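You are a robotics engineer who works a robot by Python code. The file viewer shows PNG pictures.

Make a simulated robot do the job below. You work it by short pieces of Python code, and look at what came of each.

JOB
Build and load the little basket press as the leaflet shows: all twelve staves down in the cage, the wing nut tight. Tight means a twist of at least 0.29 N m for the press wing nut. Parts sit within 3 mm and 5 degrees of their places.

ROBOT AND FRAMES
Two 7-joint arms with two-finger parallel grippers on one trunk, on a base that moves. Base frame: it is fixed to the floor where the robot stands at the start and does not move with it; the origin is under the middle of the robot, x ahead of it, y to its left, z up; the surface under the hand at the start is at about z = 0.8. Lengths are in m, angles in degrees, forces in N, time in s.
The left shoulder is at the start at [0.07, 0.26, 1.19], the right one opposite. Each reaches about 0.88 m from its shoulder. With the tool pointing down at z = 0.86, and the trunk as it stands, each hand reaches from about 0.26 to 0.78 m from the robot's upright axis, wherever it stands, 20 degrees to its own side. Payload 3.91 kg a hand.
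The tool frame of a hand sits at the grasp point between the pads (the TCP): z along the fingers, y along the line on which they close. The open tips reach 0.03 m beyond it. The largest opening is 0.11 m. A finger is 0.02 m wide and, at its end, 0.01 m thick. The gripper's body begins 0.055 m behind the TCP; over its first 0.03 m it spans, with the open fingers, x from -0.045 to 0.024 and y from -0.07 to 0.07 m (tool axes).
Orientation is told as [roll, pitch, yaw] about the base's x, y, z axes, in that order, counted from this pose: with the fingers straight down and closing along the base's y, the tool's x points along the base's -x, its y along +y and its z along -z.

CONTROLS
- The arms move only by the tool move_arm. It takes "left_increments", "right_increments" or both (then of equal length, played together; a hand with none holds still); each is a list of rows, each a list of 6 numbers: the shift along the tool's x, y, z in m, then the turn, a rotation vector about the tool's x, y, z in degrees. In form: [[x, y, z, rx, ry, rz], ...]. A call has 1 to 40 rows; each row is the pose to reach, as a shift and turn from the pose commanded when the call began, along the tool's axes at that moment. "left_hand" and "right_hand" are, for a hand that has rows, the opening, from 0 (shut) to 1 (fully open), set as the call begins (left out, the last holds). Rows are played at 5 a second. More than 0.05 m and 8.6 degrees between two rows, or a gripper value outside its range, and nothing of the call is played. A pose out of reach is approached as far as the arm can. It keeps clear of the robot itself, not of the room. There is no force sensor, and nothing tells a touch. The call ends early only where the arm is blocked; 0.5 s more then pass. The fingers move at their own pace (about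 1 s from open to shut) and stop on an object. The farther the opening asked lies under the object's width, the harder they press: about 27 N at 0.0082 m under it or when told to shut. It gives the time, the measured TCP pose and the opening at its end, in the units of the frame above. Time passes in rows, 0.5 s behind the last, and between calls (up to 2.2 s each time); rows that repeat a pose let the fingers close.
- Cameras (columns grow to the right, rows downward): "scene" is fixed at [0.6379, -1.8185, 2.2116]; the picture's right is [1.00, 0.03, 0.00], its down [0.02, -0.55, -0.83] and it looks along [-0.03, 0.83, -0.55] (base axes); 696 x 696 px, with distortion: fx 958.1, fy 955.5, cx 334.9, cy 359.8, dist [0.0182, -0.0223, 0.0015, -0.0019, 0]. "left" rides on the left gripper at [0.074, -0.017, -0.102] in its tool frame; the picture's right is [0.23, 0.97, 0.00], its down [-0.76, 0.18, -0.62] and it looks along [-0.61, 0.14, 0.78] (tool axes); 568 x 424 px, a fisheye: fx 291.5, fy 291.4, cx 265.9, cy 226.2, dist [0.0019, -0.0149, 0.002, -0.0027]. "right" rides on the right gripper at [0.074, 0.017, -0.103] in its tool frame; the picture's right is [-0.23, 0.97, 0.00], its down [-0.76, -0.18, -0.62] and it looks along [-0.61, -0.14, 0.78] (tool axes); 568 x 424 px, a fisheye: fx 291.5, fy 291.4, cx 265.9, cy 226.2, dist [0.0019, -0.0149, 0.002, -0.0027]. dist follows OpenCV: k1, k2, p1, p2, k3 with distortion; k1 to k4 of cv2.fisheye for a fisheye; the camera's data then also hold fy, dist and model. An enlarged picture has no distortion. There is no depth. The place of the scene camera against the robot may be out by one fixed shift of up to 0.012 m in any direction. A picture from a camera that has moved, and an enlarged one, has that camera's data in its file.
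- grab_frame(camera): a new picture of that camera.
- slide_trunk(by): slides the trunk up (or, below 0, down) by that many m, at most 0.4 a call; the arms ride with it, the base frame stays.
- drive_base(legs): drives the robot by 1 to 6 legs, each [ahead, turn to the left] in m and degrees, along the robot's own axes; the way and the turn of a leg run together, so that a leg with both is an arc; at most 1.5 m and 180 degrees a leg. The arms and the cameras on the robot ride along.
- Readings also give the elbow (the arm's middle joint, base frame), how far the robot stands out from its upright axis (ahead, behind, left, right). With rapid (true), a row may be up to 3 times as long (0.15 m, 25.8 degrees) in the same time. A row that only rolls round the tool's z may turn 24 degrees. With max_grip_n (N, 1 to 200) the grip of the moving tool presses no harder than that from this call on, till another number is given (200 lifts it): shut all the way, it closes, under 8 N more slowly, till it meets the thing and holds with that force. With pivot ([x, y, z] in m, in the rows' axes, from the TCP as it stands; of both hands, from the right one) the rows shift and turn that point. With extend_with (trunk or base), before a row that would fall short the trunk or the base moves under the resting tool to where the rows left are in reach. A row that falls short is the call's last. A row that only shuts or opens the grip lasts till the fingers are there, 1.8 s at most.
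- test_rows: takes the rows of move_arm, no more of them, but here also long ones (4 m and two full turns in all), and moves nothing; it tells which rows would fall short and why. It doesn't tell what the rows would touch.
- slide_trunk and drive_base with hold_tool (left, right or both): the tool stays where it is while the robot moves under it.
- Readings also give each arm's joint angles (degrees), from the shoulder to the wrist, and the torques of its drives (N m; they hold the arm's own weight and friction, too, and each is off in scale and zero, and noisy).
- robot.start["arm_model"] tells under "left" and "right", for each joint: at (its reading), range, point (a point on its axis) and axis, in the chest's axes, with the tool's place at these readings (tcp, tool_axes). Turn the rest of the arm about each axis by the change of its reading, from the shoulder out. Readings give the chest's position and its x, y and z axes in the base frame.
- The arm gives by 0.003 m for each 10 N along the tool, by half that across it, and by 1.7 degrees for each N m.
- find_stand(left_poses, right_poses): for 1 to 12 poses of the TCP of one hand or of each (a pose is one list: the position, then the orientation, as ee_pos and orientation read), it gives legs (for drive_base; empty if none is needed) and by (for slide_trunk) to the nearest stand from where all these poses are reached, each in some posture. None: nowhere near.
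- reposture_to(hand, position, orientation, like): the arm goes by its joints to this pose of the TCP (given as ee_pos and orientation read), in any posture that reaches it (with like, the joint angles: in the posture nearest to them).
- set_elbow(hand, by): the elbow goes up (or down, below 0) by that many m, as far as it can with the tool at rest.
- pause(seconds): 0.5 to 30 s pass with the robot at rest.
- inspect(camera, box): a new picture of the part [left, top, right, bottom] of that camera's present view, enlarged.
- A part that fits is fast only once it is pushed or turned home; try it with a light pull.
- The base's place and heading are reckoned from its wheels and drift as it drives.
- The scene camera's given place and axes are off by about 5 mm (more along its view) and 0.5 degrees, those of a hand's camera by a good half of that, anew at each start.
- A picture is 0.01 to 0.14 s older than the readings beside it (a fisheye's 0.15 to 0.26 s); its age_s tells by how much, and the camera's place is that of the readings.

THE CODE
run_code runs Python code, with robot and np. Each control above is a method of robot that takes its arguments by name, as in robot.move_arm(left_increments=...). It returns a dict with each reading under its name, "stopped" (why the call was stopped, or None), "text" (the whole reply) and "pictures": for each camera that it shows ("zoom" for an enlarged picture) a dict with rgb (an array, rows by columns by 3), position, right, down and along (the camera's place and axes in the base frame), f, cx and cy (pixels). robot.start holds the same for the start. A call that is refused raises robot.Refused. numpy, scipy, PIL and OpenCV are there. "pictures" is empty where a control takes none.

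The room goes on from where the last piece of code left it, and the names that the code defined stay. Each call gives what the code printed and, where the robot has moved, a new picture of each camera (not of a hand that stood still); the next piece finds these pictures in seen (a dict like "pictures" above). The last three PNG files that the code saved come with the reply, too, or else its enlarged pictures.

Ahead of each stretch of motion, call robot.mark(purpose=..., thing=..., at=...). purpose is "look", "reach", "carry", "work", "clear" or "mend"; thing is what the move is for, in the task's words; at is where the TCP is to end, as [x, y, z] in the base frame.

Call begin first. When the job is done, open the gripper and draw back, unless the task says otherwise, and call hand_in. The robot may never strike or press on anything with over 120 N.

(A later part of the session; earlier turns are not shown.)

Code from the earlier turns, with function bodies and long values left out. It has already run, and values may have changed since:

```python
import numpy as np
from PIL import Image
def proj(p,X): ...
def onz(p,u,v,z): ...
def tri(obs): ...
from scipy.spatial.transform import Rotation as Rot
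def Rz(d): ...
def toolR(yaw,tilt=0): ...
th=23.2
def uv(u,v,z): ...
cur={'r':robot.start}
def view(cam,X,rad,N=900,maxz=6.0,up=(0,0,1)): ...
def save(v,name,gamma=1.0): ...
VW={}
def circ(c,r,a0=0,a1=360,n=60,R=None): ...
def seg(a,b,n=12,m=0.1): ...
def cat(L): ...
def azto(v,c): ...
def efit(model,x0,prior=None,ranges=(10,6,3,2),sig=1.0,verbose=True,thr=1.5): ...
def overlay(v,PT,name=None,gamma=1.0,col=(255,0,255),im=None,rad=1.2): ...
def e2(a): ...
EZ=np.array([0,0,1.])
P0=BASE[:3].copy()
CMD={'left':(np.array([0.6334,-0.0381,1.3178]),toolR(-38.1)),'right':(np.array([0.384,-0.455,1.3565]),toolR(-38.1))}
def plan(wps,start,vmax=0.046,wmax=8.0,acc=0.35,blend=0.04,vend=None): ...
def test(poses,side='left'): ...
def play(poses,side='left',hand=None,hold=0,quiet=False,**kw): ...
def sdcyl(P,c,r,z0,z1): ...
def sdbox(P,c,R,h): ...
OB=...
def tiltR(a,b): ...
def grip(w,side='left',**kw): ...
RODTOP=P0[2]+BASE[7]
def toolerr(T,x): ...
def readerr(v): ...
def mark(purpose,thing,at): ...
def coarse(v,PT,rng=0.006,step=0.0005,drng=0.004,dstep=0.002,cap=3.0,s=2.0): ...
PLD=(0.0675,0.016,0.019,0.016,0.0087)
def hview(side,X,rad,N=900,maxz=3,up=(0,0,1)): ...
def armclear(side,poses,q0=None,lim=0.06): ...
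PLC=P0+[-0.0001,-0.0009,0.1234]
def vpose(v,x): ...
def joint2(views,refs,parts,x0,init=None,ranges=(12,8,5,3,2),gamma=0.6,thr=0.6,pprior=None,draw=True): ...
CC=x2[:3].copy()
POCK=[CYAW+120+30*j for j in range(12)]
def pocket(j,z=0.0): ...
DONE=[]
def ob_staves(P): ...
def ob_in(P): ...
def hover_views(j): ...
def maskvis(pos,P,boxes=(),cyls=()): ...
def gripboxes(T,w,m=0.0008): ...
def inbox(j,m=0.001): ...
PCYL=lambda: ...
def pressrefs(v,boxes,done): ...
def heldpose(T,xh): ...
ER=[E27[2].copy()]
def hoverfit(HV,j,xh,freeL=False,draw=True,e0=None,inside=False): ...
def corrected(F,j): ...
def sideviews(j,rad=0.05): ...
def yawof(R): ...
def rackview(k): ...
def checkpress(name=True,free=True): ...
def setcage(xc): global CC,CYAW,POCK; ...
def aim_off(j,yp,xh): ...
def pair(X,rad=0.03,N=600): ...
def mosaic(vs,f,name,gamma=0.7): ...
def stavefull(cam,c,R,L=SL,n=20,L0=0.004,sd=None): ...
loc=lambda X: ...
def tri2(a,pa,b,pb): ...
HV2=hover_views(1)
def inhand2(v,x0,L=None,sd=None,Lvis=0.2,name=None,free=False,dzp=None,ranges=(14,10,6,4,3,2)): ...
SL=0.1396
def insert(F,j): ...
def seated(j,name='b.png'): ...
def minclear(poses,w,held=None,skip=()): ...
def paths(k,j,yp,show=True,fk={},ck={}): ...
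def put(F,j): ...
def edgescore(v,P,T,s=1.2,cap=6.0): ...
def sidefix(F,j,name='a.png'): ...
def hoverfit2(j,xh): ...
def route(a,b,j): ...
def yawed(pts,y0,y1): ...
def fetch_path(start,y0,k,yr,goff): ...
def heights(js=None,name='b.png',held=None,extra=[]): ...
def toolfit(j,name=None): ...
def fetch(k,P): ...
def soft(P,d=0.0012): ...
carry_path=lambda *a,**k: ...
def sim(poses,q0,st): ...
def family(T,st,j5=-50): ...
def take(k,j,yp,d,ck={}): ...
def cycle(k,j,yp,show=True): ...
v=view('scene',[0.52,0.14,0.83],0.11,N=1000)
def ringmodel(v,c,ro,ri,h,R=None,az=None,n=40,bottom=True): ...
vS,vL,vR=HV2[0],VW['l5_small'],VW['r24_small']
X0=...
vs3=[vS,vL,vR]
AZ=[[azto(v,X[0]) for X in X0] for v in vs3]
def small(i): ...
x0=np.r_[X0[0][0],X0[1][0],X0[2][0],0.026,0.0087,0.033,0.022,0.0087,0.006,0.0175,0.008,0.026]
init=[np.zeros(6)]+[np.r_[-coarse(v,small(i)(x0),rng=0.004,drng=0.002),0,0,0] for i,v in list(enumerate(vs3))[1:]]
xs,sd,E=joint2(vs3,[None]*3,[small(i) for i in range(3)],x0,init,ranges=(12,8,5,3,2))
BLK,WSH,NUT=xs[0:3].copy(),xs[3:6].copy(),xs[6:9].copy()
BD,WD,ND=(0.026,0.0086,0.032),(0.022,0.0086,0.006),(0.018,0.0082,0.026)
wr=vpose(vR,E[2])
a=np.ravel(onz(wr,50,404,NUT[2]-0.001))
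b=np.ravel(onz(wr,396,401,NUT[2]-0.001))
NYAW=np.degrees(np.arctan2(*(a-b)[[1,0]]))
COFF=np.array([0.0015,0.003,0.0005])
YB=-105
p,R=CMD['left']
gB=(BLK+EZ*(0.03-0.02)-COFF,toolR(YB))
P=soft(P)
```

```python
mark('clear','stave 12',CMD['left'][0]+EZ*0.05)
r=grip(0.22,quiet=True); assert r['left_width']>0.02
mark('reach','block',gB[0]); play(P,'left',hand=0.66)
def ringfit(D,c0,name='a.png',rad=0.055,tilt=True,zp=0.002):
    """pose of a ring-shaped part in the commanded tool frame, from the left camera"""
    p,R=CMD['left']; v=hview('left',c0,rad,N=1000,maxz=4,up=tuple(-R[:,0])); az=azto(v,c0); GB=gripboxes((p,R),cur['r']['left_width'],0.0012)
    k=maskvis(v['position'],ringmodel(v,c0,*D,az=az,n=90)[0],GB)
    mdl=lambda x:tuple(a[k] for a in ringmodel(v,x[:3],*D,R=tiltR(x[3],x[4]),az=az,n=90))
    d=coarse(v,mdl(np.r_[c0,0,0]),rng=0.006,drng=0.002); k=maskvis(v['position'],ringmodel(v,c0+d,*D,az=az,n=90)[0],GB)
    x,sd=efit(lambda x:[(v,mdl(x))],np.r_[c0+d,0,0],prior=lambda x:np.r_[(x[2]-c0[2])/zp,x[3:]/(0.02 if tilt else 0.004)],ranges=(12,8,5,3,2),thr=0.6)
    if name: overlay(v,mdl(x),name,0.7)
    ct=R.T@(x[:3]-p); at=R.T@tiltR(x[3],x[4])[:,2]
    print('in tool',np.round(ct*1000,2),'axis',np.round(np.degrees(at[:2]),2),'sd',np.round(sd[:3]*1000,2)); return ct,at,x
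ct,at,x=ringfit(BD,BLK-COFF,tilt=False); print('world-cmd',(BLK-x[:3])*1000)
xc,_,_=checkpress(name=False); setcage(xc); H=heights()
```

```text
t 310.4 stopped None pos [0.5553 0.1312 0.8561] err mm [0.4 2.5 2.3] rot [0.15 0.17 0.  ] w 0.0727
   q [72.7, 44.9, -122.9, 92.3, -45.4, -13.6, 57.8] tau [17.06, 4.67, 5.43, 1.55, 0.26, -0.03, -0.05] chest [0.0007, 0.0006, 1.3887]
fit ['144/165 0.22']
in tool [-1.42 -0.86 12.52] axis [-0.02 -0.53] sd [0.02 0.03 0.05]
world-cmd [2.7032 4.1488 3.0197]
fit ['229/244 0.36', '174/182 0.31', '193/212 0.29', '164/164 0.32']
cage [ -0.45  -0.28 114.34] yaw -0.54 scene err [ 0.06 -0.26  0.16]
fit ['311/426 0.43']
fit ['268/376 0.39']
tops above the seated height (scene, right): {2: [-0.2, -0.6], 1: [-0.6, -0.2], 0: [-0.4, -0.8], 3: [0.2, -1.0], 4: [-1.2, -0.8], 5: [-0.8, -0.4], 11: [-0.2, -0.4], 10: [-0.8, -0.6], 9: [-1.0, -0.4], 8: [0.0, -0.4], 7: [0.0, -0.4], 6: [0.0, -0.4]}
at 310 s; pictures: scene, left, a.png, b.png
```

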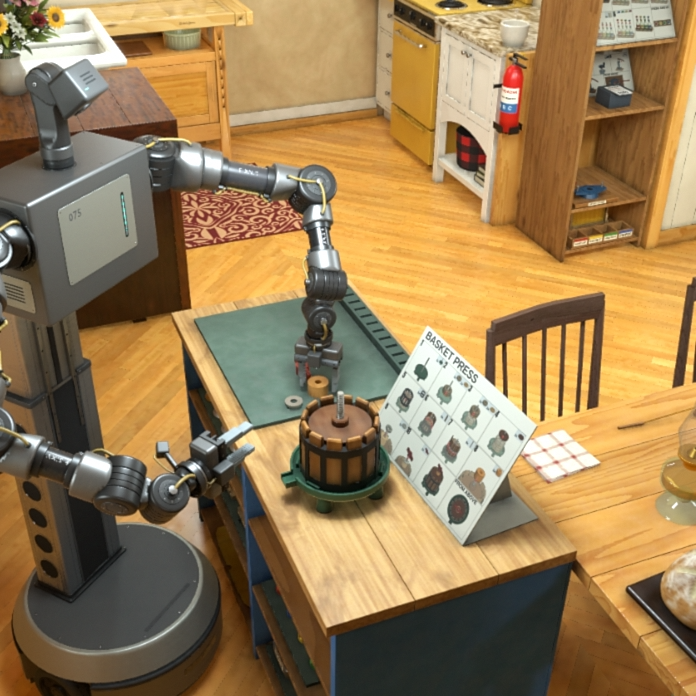

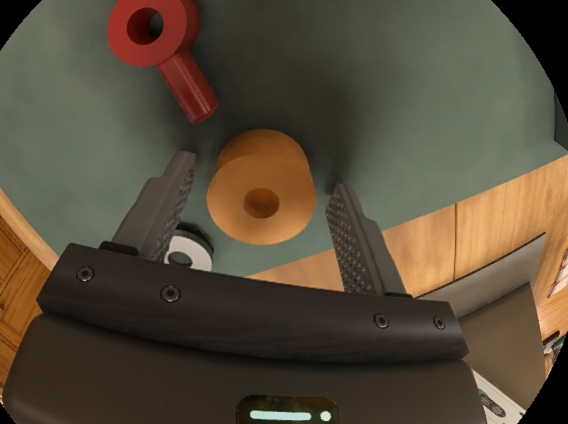

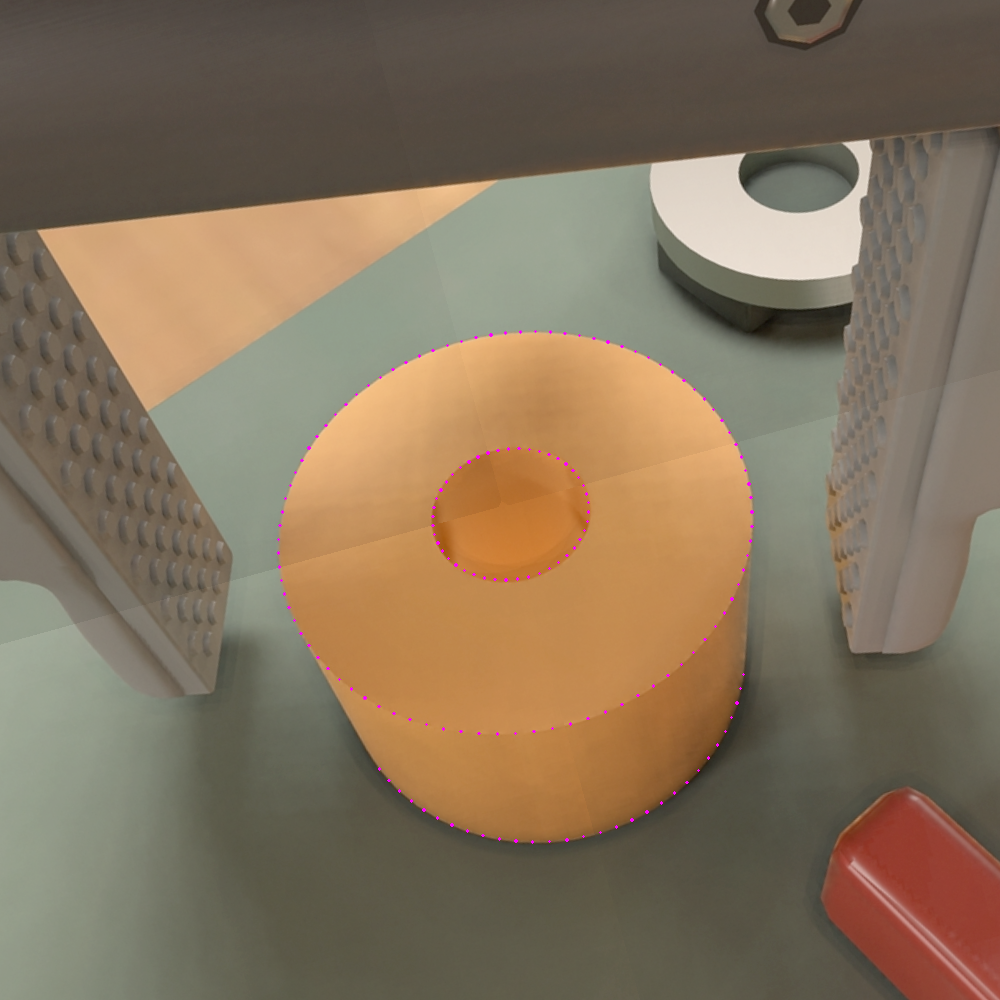

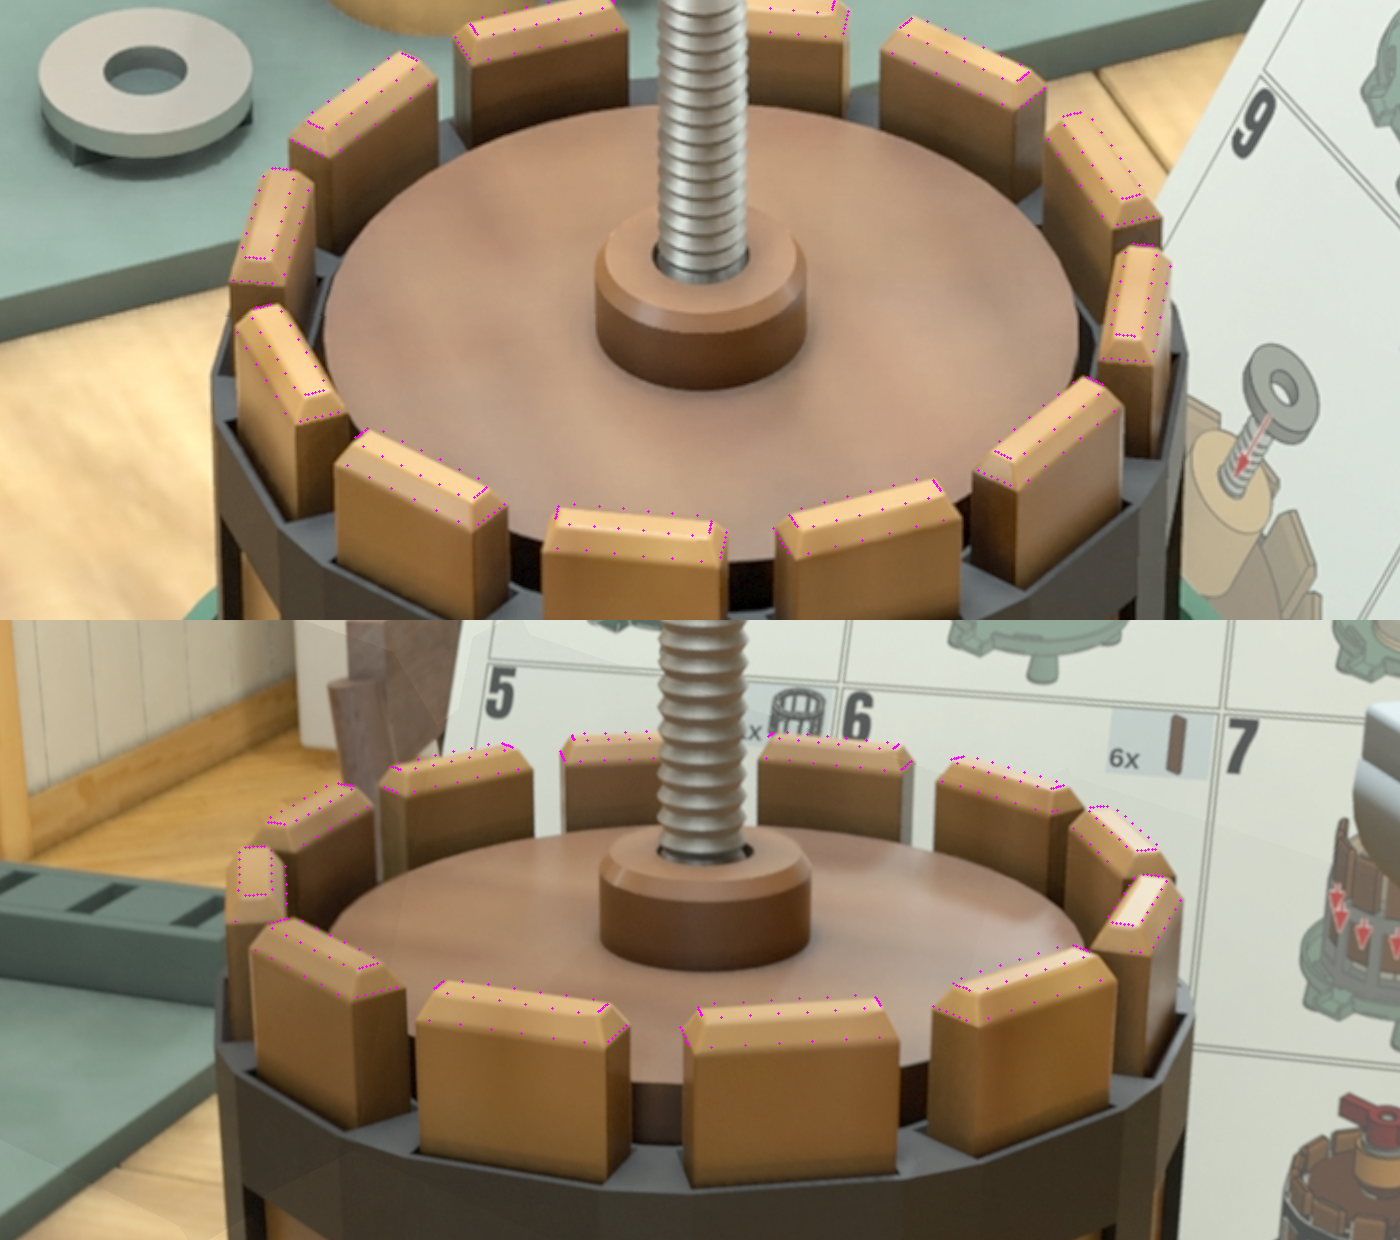

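```python
W_OFF=BLK-x[:3]
r=grip(0.0); assert 0.048<r['left_width']<0.054
p,R=CMD['left']; ct,at,x=ringfit(BD,p+R@(ct*[1,0,1]),name=None)
RT=np.array([P0[0],P0[1],RODTOP])
def ringpts(ct,D): return np.concatenate([circ(ct+[0,0,z],D[0],n=24)[0] for z in (0,D[2]/2,D[2])])
def carry_ring(ct,D,y0,y1,hov=0.007,toff=np.array([0.0025,0.0035,0.0003]),lift=0.03):
    p,R=CMD['left']; R1=toolR(y1); h=RT+EZ*(hov+D[2])-R1@ct-toff; top=h+EZ*0.028
    a=p+EZ*(lift+0.09); via=np.array([a[0]+(top[0]-a[0])*0.42,a[1]+(top[1]-a[1])*0.42,top[2]])
    Y=yawed([a,via,top],y0,y1)
    return soft(soft(plan([(p+EZ*lift,R,0.025),(a,R)]+Y[1:]+[(h,R1,0.012)],CMD['left'],blend=[0.005,0.04,0.08,0.014,0]),0.002),0.0005)
Pc=carry_ring(ct,BD,YB,-127); OB.pop('block'); print(len(Pc),test(Pc+[(Pc[-1][0]-EZ*0.07,Pc[-1][1])])); c=minclear(Pc[2:],0.052,held=ringpts(ct,BD)); print(c)
assert min(v[0] for v in c.values())>0.005
mark('carry','block',Pc[-1][0]-EZ*0.069); play(Pc,'left')
```

```text
t 311.6 stopped None pos [0.5553 0.1308 0.8559] err mm [0.4 2.1 2.1] rot [ 0.05  0.19 -0.1 ] w 0.0502
   q [72.6, 44.9, -122.8, 92.3, -45.3, -13.6, 57.7] tau [17.02, 5.24, 5.41, 1.04, 0.25, 0.05, -0.07] chest [0.0007, 0.0006, 1.3887]
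fit ['121/145 0.23']
in tool [-1.26  0.03 11.48] axis [-0.19 -0.38] sd [0.02 0.03 0.06]
18 every row is in reach
{'held-rod': (0.0152, 15.0), 'finger-rod': (0.027, 15.0)}
t 315.3 stopped None pos [ 0.6161 -0.2032  1.103 ] err mm [0.1 2.6 1.4] rot [-0.16  0.12 -0.2 ] w 0.0502
   q [98.0, 0.6, -119.6, 56.0, -69.2, 22.9, 47.7] tau [25.44, 2.87, 5.51, -2.46, 0.21, -0.04, -0.02] chest [-0.0, -0.0017, 1.39]
at 315 s; pictures: scene, left, 1700_zoom.png, 1701_zoom.png, 1702_zoom.png
```

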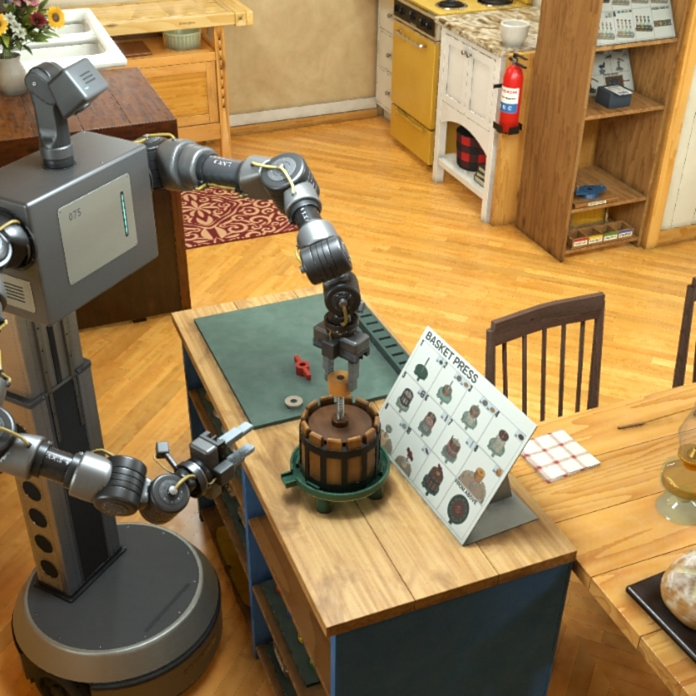

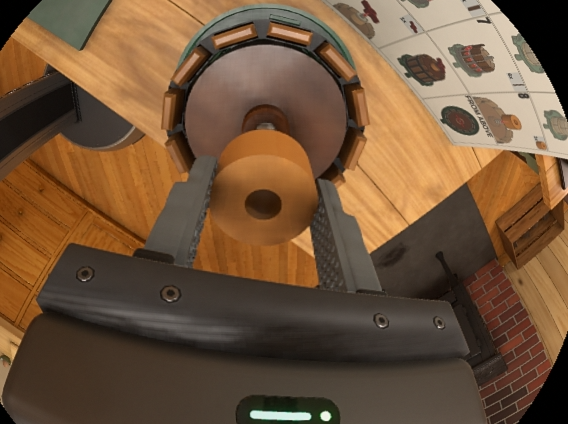

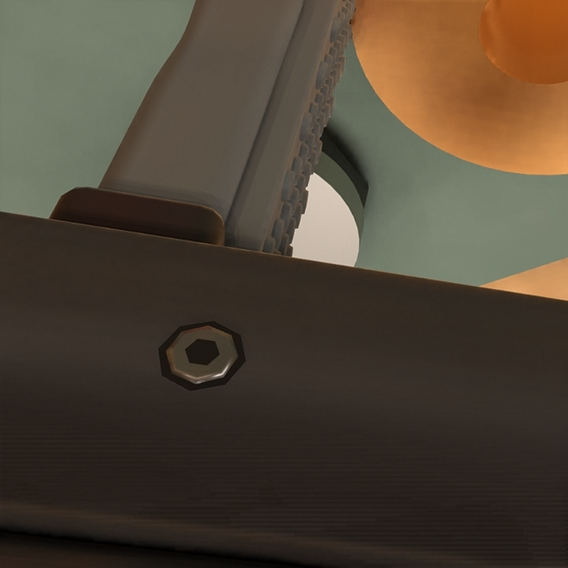

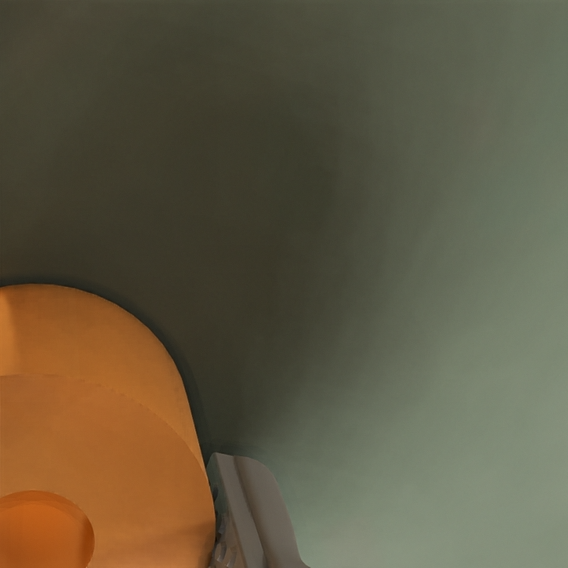

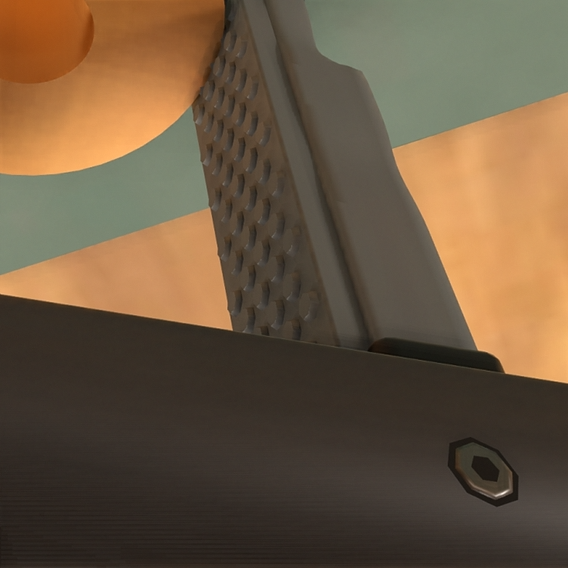

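```python
def stavetops(v,GB=(),cyl=()):
    L=[]
    for j in DONE:
        c=pocket(j,SL-0.0004-(CC[2]-P0[2])); R_=Rz(POCK[j]+90); P,T=stavefull(R_.T@(v['position']-c),c,R_,sd=(0.0153,0.005,0.0023,0.0037))
        k=maskvis(v['position'],P,list(GB)+[inbox(i) for i in DONE if i!=j],PCYL()+list(cyl))&(P[:,2]>CC[2]); L.append((P[k],T[k]))
    return cat(L)
def allrefs(w,GB,cyl):
    P,T=pressrefs(w,GB,DONE); k=maskvis(w['position'],P,(),cyl); return P[k],T[k]
def cylmodel(cam,c,D,R,n=60):
    """cam fixes visibility"""
    ro,ri,h=D; ax=R[:,2]; az=np.degrees(np.arctan2(cam[1],cam[0])); el=cam[2]/np.hypot(cam[0],cam[1]); L=[]
    if el>0.12: L+=[circ(c,ro,n=n,R=R),circ(c,ri,n=n//2,R=R)]
    else: L.append(circ(c,ro,az-70,az+70,n//3,R))
    L.append(circ(c-ax*h,ro,az-70,az+70,n//3,R))
    if el<1.2:
        da=np.degrees(np.arccos(ro/np.hypot(cam[0],cam[1])))
        for s in (1,-1): q=c+R@e2(az+s*da)*ro; L.append(seg(q-ax*h*0.1,q-ax*h*0.9,10,0))
    return cat(L)
def rodtip(v): return circ(RT,0.006,n=24) 
def ringhover(D,ct,stack=(),name='a.png',extra=lambda c,R:[]):
    p,R=CMD['left']; w_=cur['r']['left_width']
    ct,at,x=ringfit(D,p+R@ct,name=None)
    vl=hview('left',CC,0.14,N=1300,maxz=5,up=tuple(-R[:,0])); T=vl['cmd']; c=p+R@ct
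    cyl=lambda c:[(c,D[0]+0.001,c[2]-D[2],c[2])]+list(stack)
    e=readerr(vl)+[0.0015,0.0015,0,0,0,0]; r0=e.copy(); T2=toolerr(T,e); c=T2[0]+T2[1]@ct
    rf=allrefs(vpose(vl,e),gripboxes(T2,w_)+extra(c,T2[1]),cyl(c)); e[:3]-=coarse(vpose(vl,e),rf,rng=0.003,drng=0)
    e,sd=efit(lambda x:[(vpose(vl,x),rf)],e,prior=lambda x:(x-r0)/[0.001,0.001,0.0005,0.002,0.002,0.003],ranges=(8,5,3,2),thr=0.6)
    T2=toolerr(T,e); c=T2[0]+T2[1]@ct; ax=T2[1]@at; print('left: bottom-rod',np.round((c-ax*D[2]-RT)*1000,2),'tilt',np.round(np.degrees(ax[:2]),2),'tool err',np.round(e*1000,1),'read',np.round(readerr(vl)*1000,1))
    GB=gripboxes(T2,w_,0.0012)+extra(c,T2[1]); X=RT-EZ*0.03; W=[]
    for v,e0 in ((view('scene',X,0.13,N=1500),np.zeros(6)),(hview('right',X,0.13,N=1500,maxz=6),ER[0])):
        w=vpose(v,e0); P,Tt=cat([allrefs(w,GB,cyl(c)),stavetops(w,GB,cyl(c))])
        if v['cam']=='right': e0=e0.copy(); e0[:3]-=coarse(w,(P,Tt),rng=0.004,drng=0)
        _,_,ee=joint2([v],[(P,Tt)],[None],np.zeros(0),[e0],ranges=(5,3,2),draw=False); W.append(vpose(v,ee[0]))
        if v['cam']=='right': ER[0]=ee[0]
    Rr=Rot.from_rotvec(np.cross(EZ,ax)).as_matrix(); cams=[w['position']-c for w in W]; K=[maskvis(w['position'],cylmodel(cm,c,D,Rr)[0],GB) for w,cm in zip(W,cams)]
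    mdl=lambda x:[(w,tuple(a[k] for a in cylmodel(cm,x[:3]+[0,0,x[3]*(i-0.5)],D,Rr))) for i,(w,cm,k) in enumerate(zip(W,cams,K))]
    x,sd=efit(mdl,np.r_[c,0],prior=lambda x:np.r_[(x[:3]-c)/0.003,x[3]/0.001],ranges=(10,7,5,3,2),thr=0.6)
    print('sides: bottom-rod',np.round((x[:3]-ax*D[2]-RT)*1000,2),'dz',round(x[3]*1000,2),'sd',np.round(sd*1000,2))
    if name:
        ims=[]
        for w,M in mdl(x):
            im=overlay(w,cat([M,rodtip(w),circ(PLC,PLD[2],n=60)]),None,0.7,rad=0.7); u=np.ravel(proj(w,RT-EZ*0.005)).astype(int); ims.append(np.array(im.crop((u[0]-330,u[1]-380,u[0]+330,u[1]+420))))
        Image.fromarray(np.hstack(ims)).save(name)
    return dict(ct=ct,ax=ax,left=c-ax*D[2]-RT,side=x[:3]-ax*D[2]-RT,e=e,W=W,c=x[:3])
Fb=ringhover(BD,ct)
```

```text
fit ['130/147 0.28']
in tool [-1.28  0.05 11.55] axis [-0.21 -0.27] sd [0.03 0.03 0.06]
fit ['230/232 0.39']
left: bottom-rod [0.09 0.68 7.32] tilt [-0.04  0.12] tool err [ 2.6  4.3  0.7 -2.1  5.3 -5.3] read [ 0.1  2.6  1.4 -2.8  2.1 -3.5]
fit ['438/927 0.67']
fit ['450/860 0.77']
fit ['89/93 0.31', '37/45 0.83']
sides: bottom-rod [-0.38  0.27  7.25] dz 0.39 sd [0.03 0.11 0.05 0.08]
at 315 s; pictures: a.png
```

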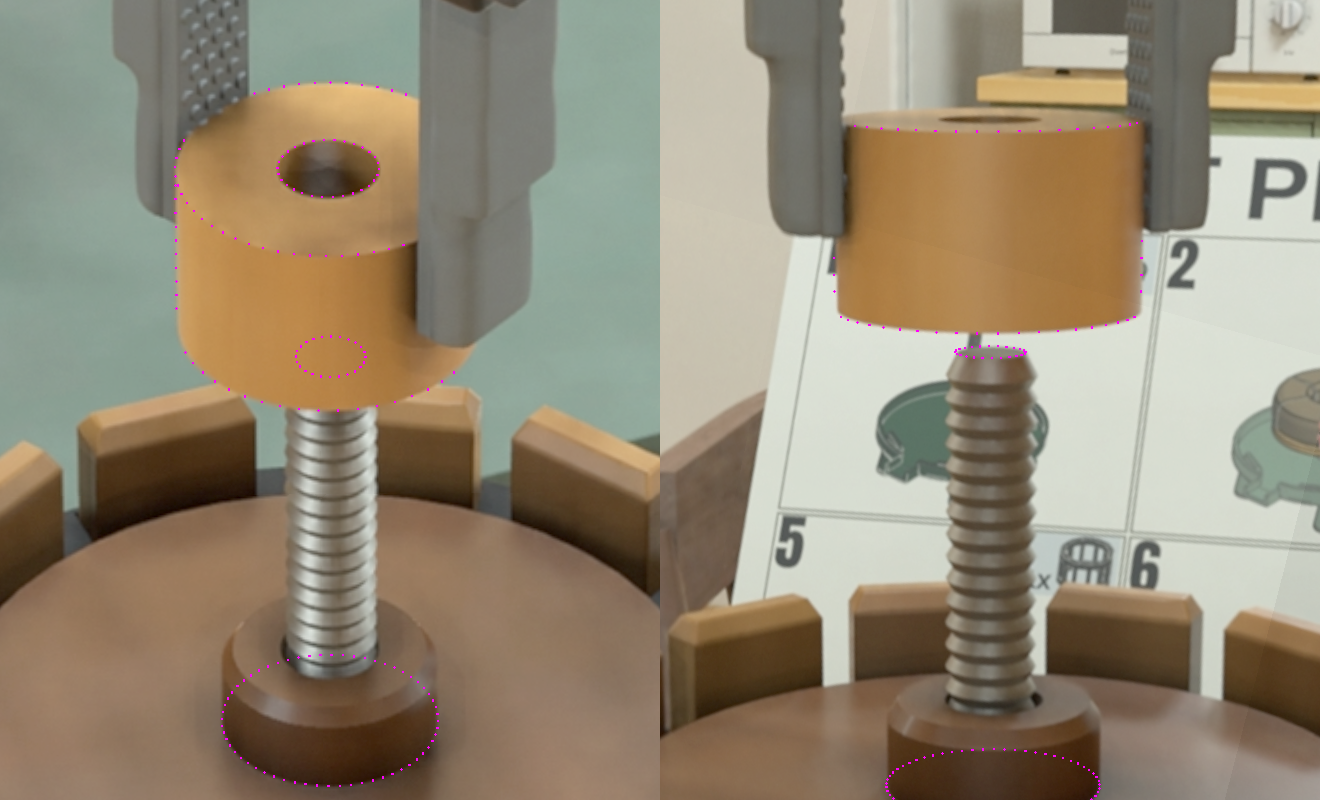

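```python
HUBTOP=PLC[2]+0.016
def lower_ring(F,zseat,extra=0.0005,vmid=0.014):
    p,R=CMD['left']; off=(F['left']+F['side'])/2; q=p-off*[1,1,0]; drop=off[2]+RODTOP-zseat+extra
    wps=[(q-EZ*max(off[2]-0.003,0.001),R,0.004),(q-EZ*(off[2]+0.006),R,0.006)]
    if drop-off[2]>0.02: wps.append((q-EZ*(drop-0.007),R,vmid))
    wps.append((q-EZ*drop,R,0.005)); P=soft(plan(wps,CMD['left'],blend=0.001),0.0008); print(len(P),'drop',drop); return play(P,'left')
lower_ring(Fb,HUBTOP)
def sidepics(X,rad,PT,name='a.png',N=700):
    ims=[]; vv=[]
    for v in (view('scene',X,rad,N=N),vpose(hview('right',X,rad,N=N,maxz=6),ER[0])):
        ims.append(np.array(overlay(v,PT(v),None,0.7,rad=0.8))); vv.append(v)
    Image.fromarray(np.hstack(ims)).save(name); return vv
cB=np.array([P0[0],P0[1],HUBTOP+BD[2]])
_=sidepics(cB-EZ*0.005,0.06,lambda v:cat([cylmodel(v['position']-cB,cB,BD,np.eye(3)),rodtip(v),circ(PLC,PLD[2],n=60)]))
```

```text
9 drop 0.06956199110289402
t 317.3 stopped None pos [ 0.6158 -0.2014  1.0335] err mm [-0.3  4.8  1.5] rot [-0.1  0.2 -0.2] w 0.0502
   q [90.6, -1.2, -121.9, 50.1, -64.9, 20.4, 45.9] tau [24.46, 1.34, 4.33, -2.7, 0.32, 0.02, -0.08] chest [-0.0, -0.0012, 1.39]
at 317 s; pictures: scene, left, a.png
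```

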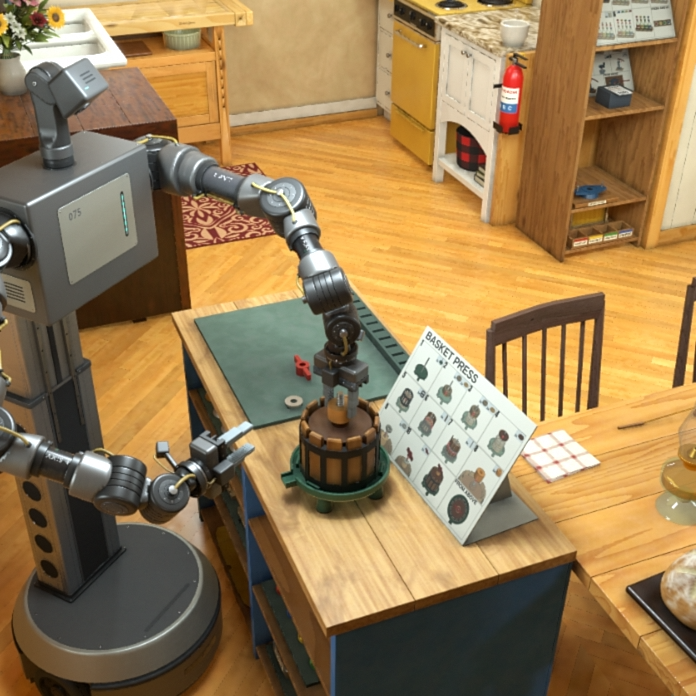

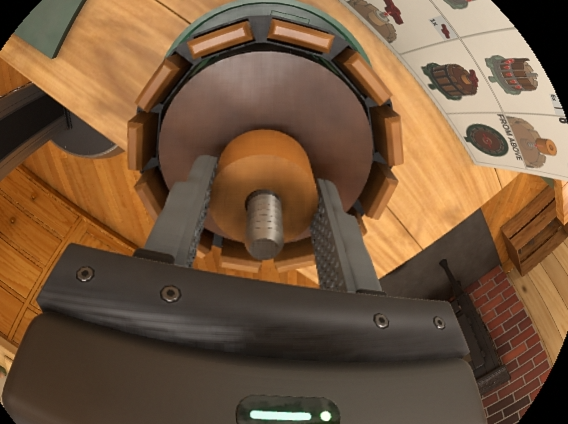

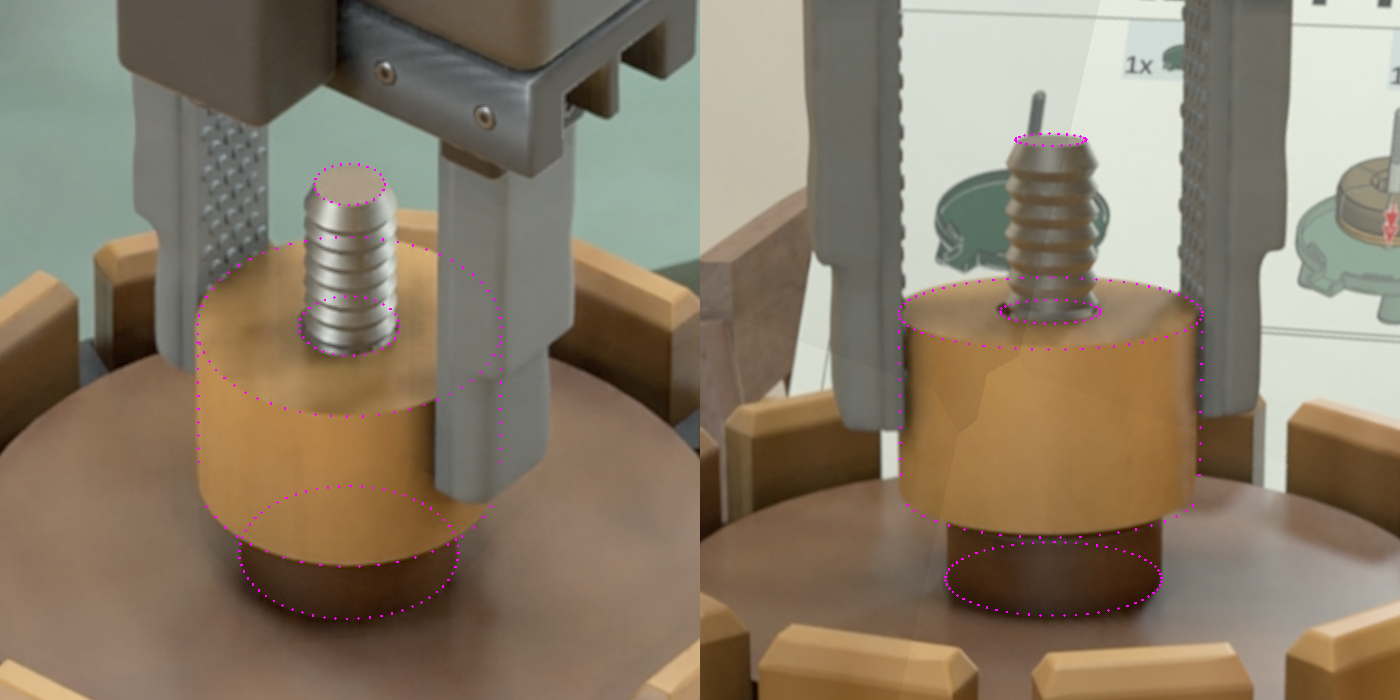

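```python
OB['blk']=lambda P:sdcyl(P,P0,0.026,HUBTOP,HUBTOP+0.032)
YW=-115
p,R=CMD['left']; gW=(WSH+EZ*(0.03-0.005)-np.array([0.0025,0.004,0.0015]),toolR(YW))
P=plan([(p+EZ*0.025,R,0.02),(p+EZ*0.075,R),(np.array([0.55,-0.04,1.075]),toolR(-121)),(gW[0]+EZ*0.08,gW[1]),(gW[0]+EZ*0.022,gW[1]),gW+(0.009,)],CMD['left'],blend=[0.003,0.014,0.08,0.025,0.003,0])
P=soft(soft(P,0.002),0.0005); print(len(P),test(P)); c=minclear(P,0.064); print(c)
assert min(v[0] for k,v in c.items() if k not in('finger-blk','finger-mat','finger-table'))>0.005
mark('clear','block',p+EZ*0.075); r=grip(0.58,quiet=True); assert r['left_width']>0.06
mark('reach','washer',gW[0]); play(P,'left')
ct,at,x=ringfit(WD,WSH-np.array([0.0025,0.004,0.0015]),tilt=False,rad=0.05); print('world-cmd',(WSH-x[:3])*1000)
v=view('scene',WSH,0.05,N=700); save(v,'b.png',0.7)
```

```text
18 every row is in reach
{'finger-rod': (0.0183, 3.0), 'finger-stack': (0.0272, 0.0), 'finger-blk': (0.0056, 0.0), 'finger-washer': (0.0094, 14.5), 'finger-table': (0.0088, 17.0), 'finger-mat': (0.0063, 17.0)}
t 322.0 stopped None pos [0.4946 0.075  0.8508] err mm [-1.5  3.9  2. ] rot [0.22 0.23 0.  ] w 0.064
   q [71.1, 37.1, -123.1, 99.2, -47.6, -21.2, 60.6] tau [17.04, 4.72, 5.38, 2.53, 0.32, 0.11, -0.09] chest [-0.0011, -0.0005, 1.3884]
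fit ['150/165 0.22']
in tool [ 1.38  1.71 25.76] axis [ 0.01 -0.3 ] sd [0.02 0.04 0.08]
world-cmd [0.3692 3.4731 2.2647]
at 322 s; pictures: scene, left, a.png, b.png
```

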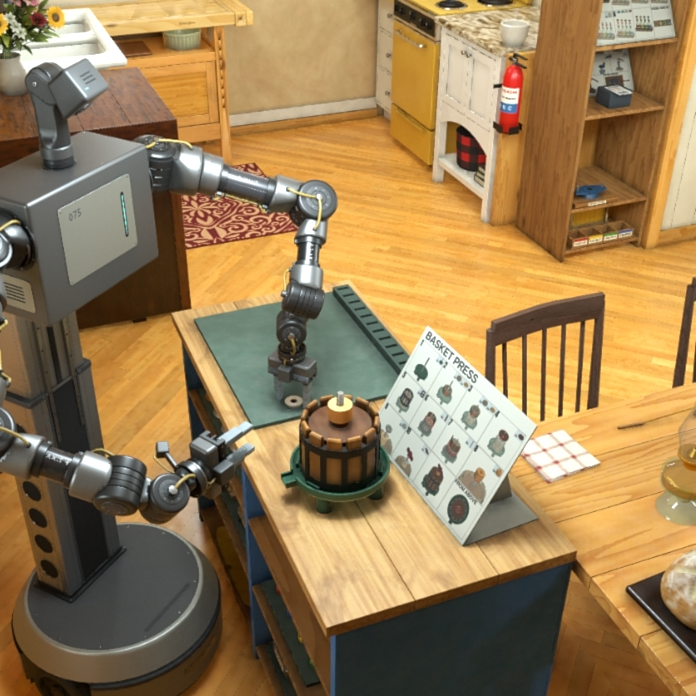

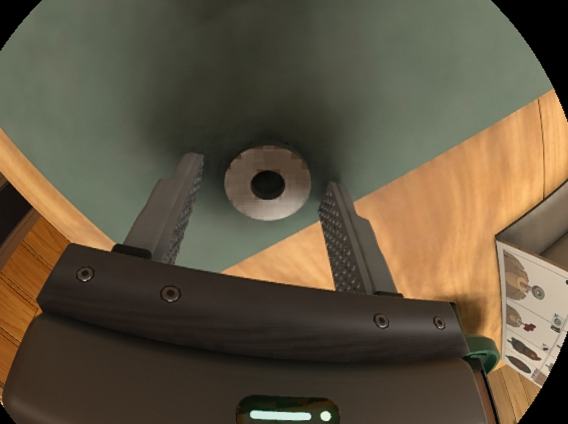

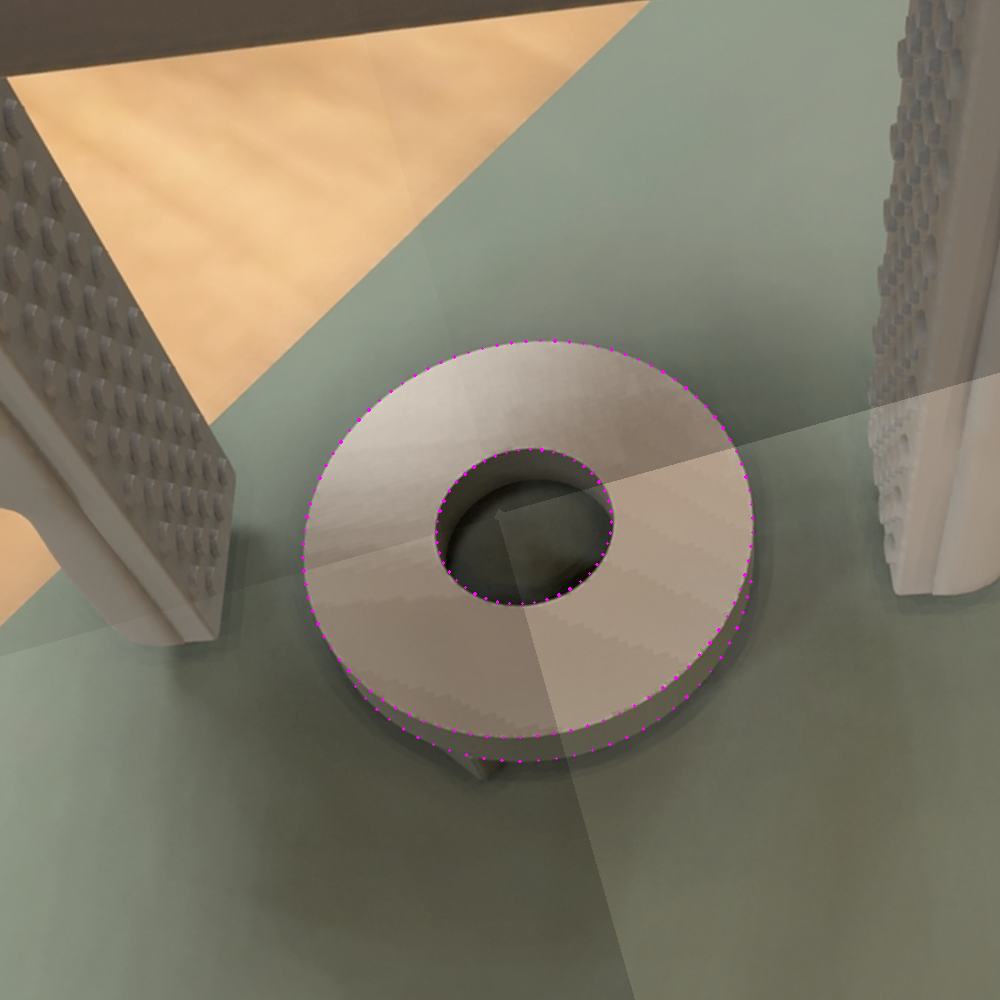

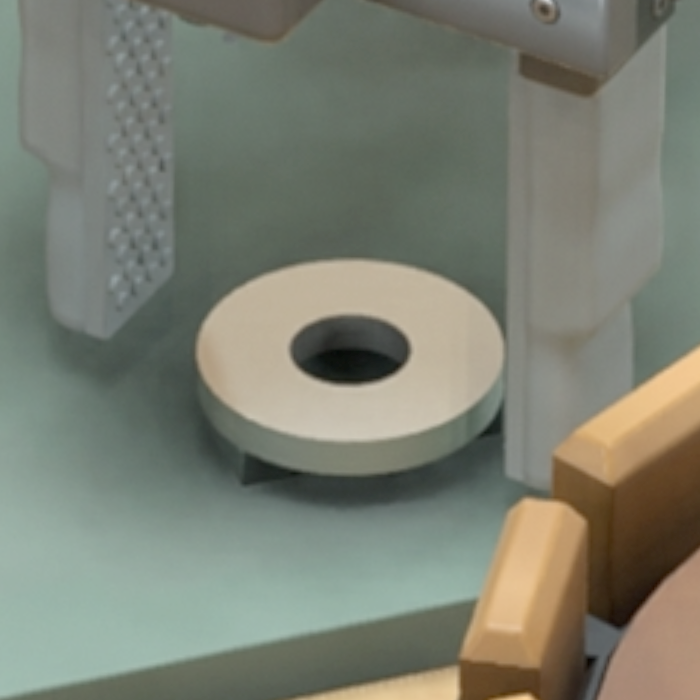

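```python
p,R=CMD['left']; play([(p+R@[0.0012,0.0016,0.0011],R)],'left',quiet=True)
r=grip(0.0); assert 0.040<r['left_width']<0.046
p,R=CMD['left']; ct,at,x=ringfit(WD,p+R@[0,0,0.0245],rad=0.05)
Pc=carry_ring(ct,WD,YW,-127,toff=np.array([0.0024,0.004,0.0007]),lift=0.02); OB.pop('washer'); print(len(Pc),test(Pc+[(Pc[-1][0]-EZ*0.04,Pc[-1][1])])); c=minclear(Pc[2:],0.044,held=ringpts(ct,WD)); print(c)
assert min(v[0] for v in c.values())>0.005 and 0.0225<ct[2]<0.0262 and abs(ct[0])<0.003
mark('carry','washer',Pc[-1][0]-EZ*0.037); play(Pc,'left')
STACK=[(P0,0.0262,HUBTOP,HUBTOP+0.032)]
Fw=ringhover(WD,ct,stack=STACK,name='b.png')
```

```text
t 323.6 stopped None pos [0.4971 0.0752 0.8485] err mm [-1.   3.7  0.8] rot [0.35 0.28 0.  ] w 0.043
   q [71.0, 37.1, -123.0, 98.6, -47.5, -20.7, 60.1] tau [17.66, 3.58, 5.42, 2.22, 0.25, -0.06, -0.04] chest [-0.0012, -0.0004, 1.3884]
fit ['121/148 0.21']
in tool [-1.02  0.05 24.06] axis [ 0.09 -0.72] sd [0.02 0.06 0.11]
17 every row is in reach
{'finger-rod': (0.015, 14.0), 'held-rod': (0.0113, 14.0)}
t 327.2 stopped None pos [ 0.6168 -0.2037  1.0882] err mm [0.9 2.7 0.4] rot [ 0.22 -0.04  0.3 ] w 0.043
   q [96.7, -0.1, -120.4, 54.6, -68.4, 22.7, 47.8] tau [25.6, 2.0, 5.03, -3.04, 0.34, 0.01, -0.05] chest [-0.0011, -0.0006, 1.3881]
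fit ['124/148 0.28']
in tool [-1.06  0.05 24.2 ] axis [ 0.08 -0.72] sd [0.03 0.06 0.12]
fit ['207/220 0.36']
left: bottom-rod [-0.77 -0.04  6.35] tilt [-0.3   0.33] tool err [1.7 4.  0.2 2.8 4.1 6.1] read [ 0.9  2.7  0.4  3.8 -0.7  5.2]
fit ['438/910 0.69']
fit ['405/802 0.77']
fit ['83/88 0.28', '93/94 0.35']
sides: bottom-rod [-0.7  -0.19  6.35] dz 0.14 sd [0.03 0.11 0.05 0.08]
at 327 s; pictures: scene, left, a.png, b.png
```

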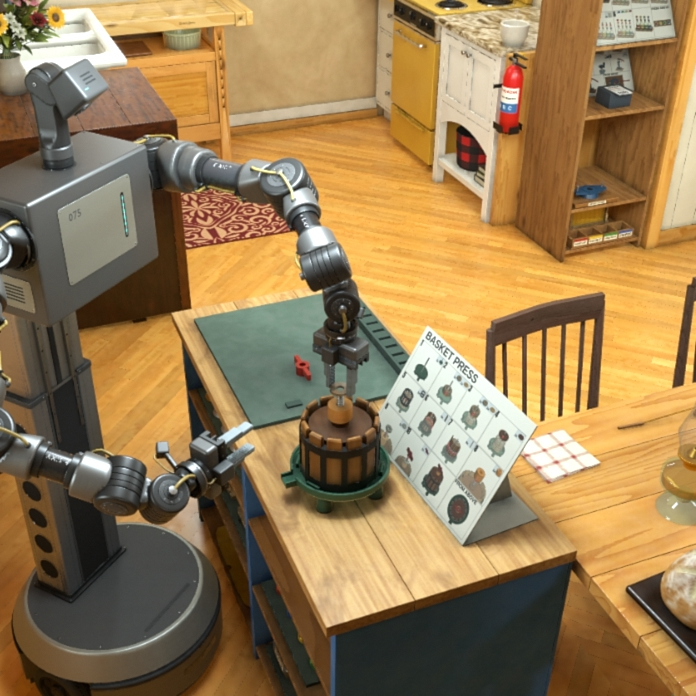

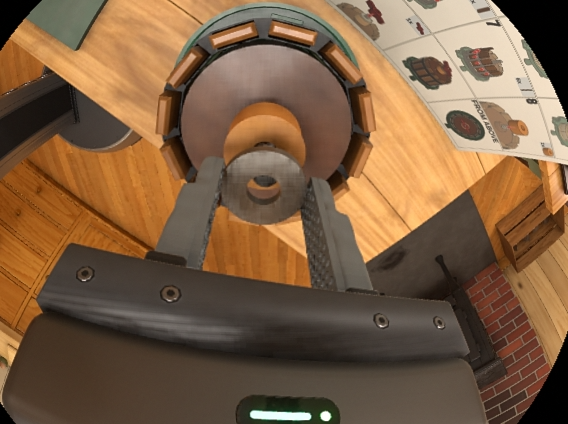

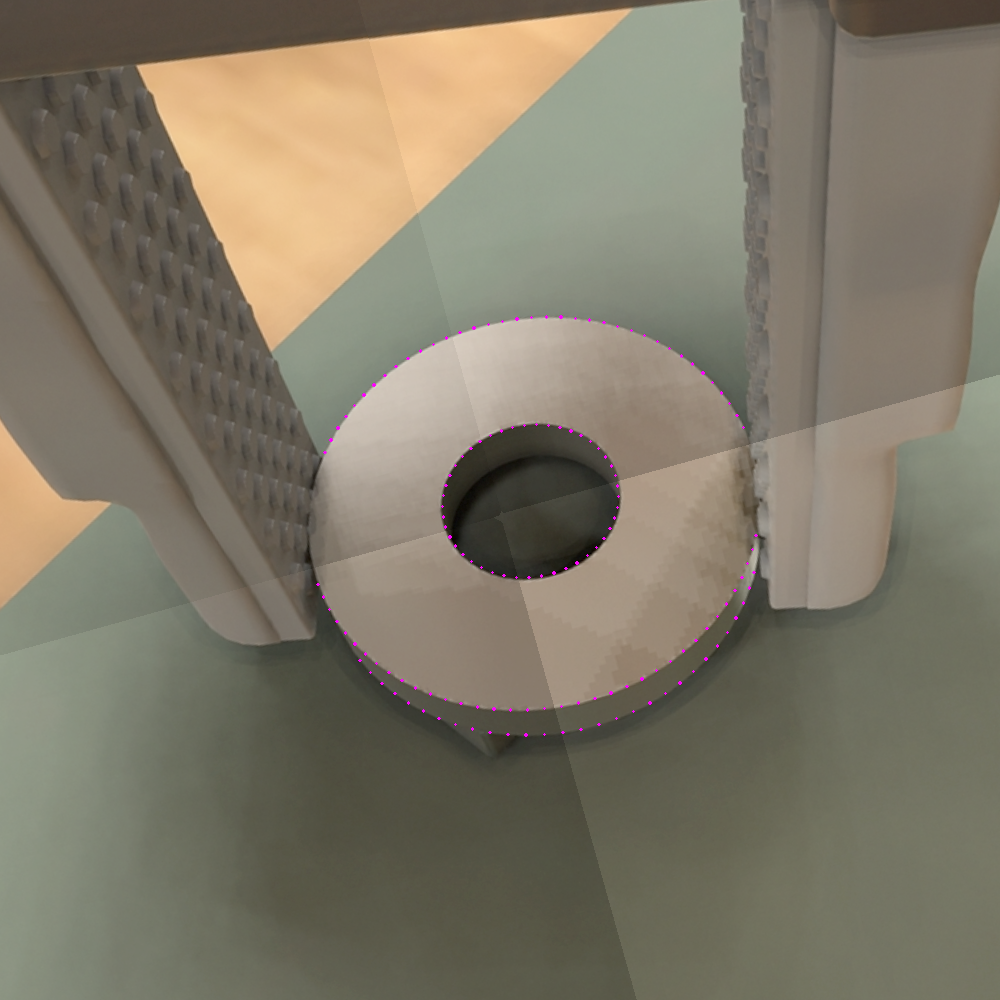

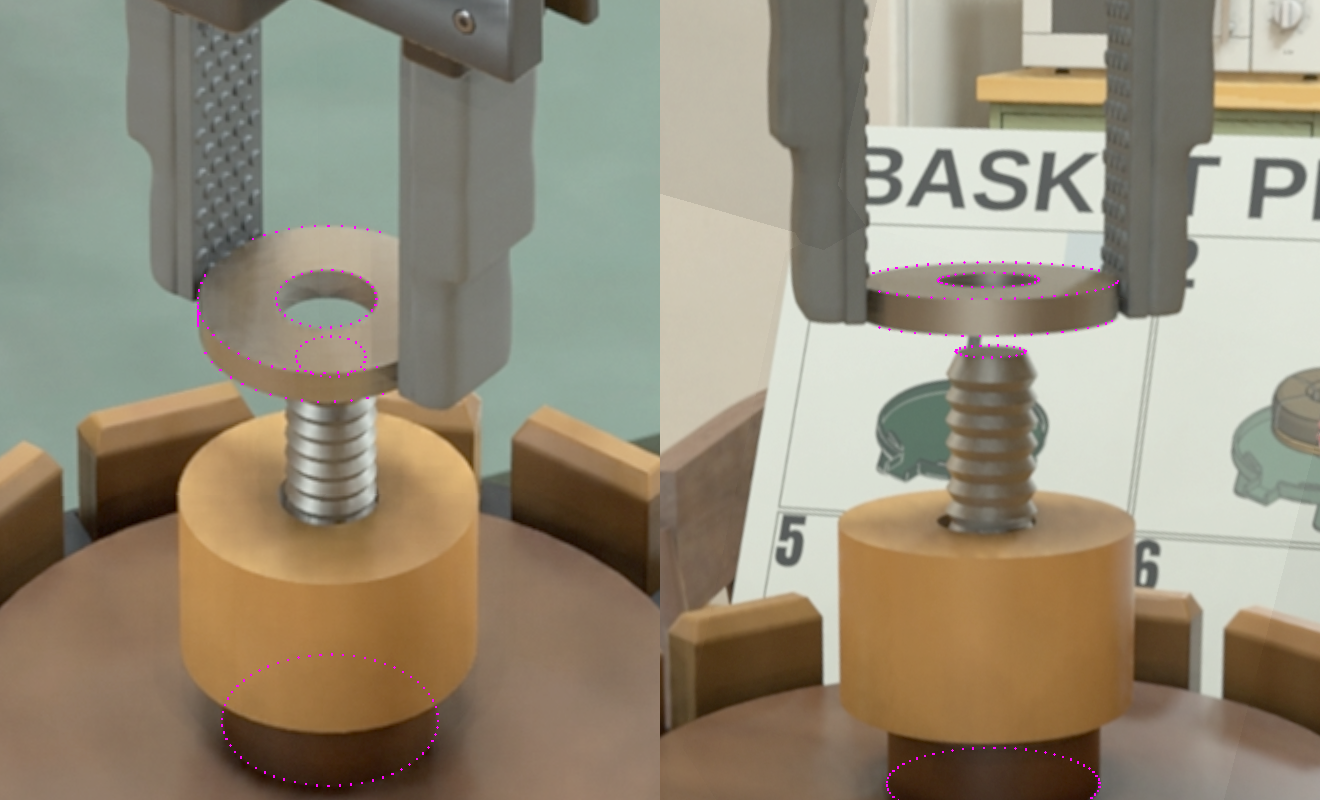

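```python
BTOP=HUBTOP+0.032
lower_ring(Fw,BTOP,extra=-0.0003,vmid=0.01)
cW=np.array([P0[0],P0[1],BTOP+WD[2]])
_=sidepics(cW-EZ*0.005,0.05,lambda v:cat([cylmodel(v['position']-cW,cW,WD,np.eye(3)),rodtip(v),circ(cB,0.026,n=60)]))
```

```text
7 drop 0.0358253051960031
t 328.8 stopped None pos [ 0.6184 -0.2037  1.0524] err mm [1.8 2.6 0.5] rot [ 0.22 -0.04  0.3 ] w 0.043
   q [92.8, -1.1, -121.6, 51.5, -66.2, 21.4, 46.9] tau [24.76, 1.34, 4.63, -2.93, 0.3, -0.02, -0.1] chest [-0.0011, -0.0006, 1.3882]
at 329 s; pictures: scene, left, a.png
```

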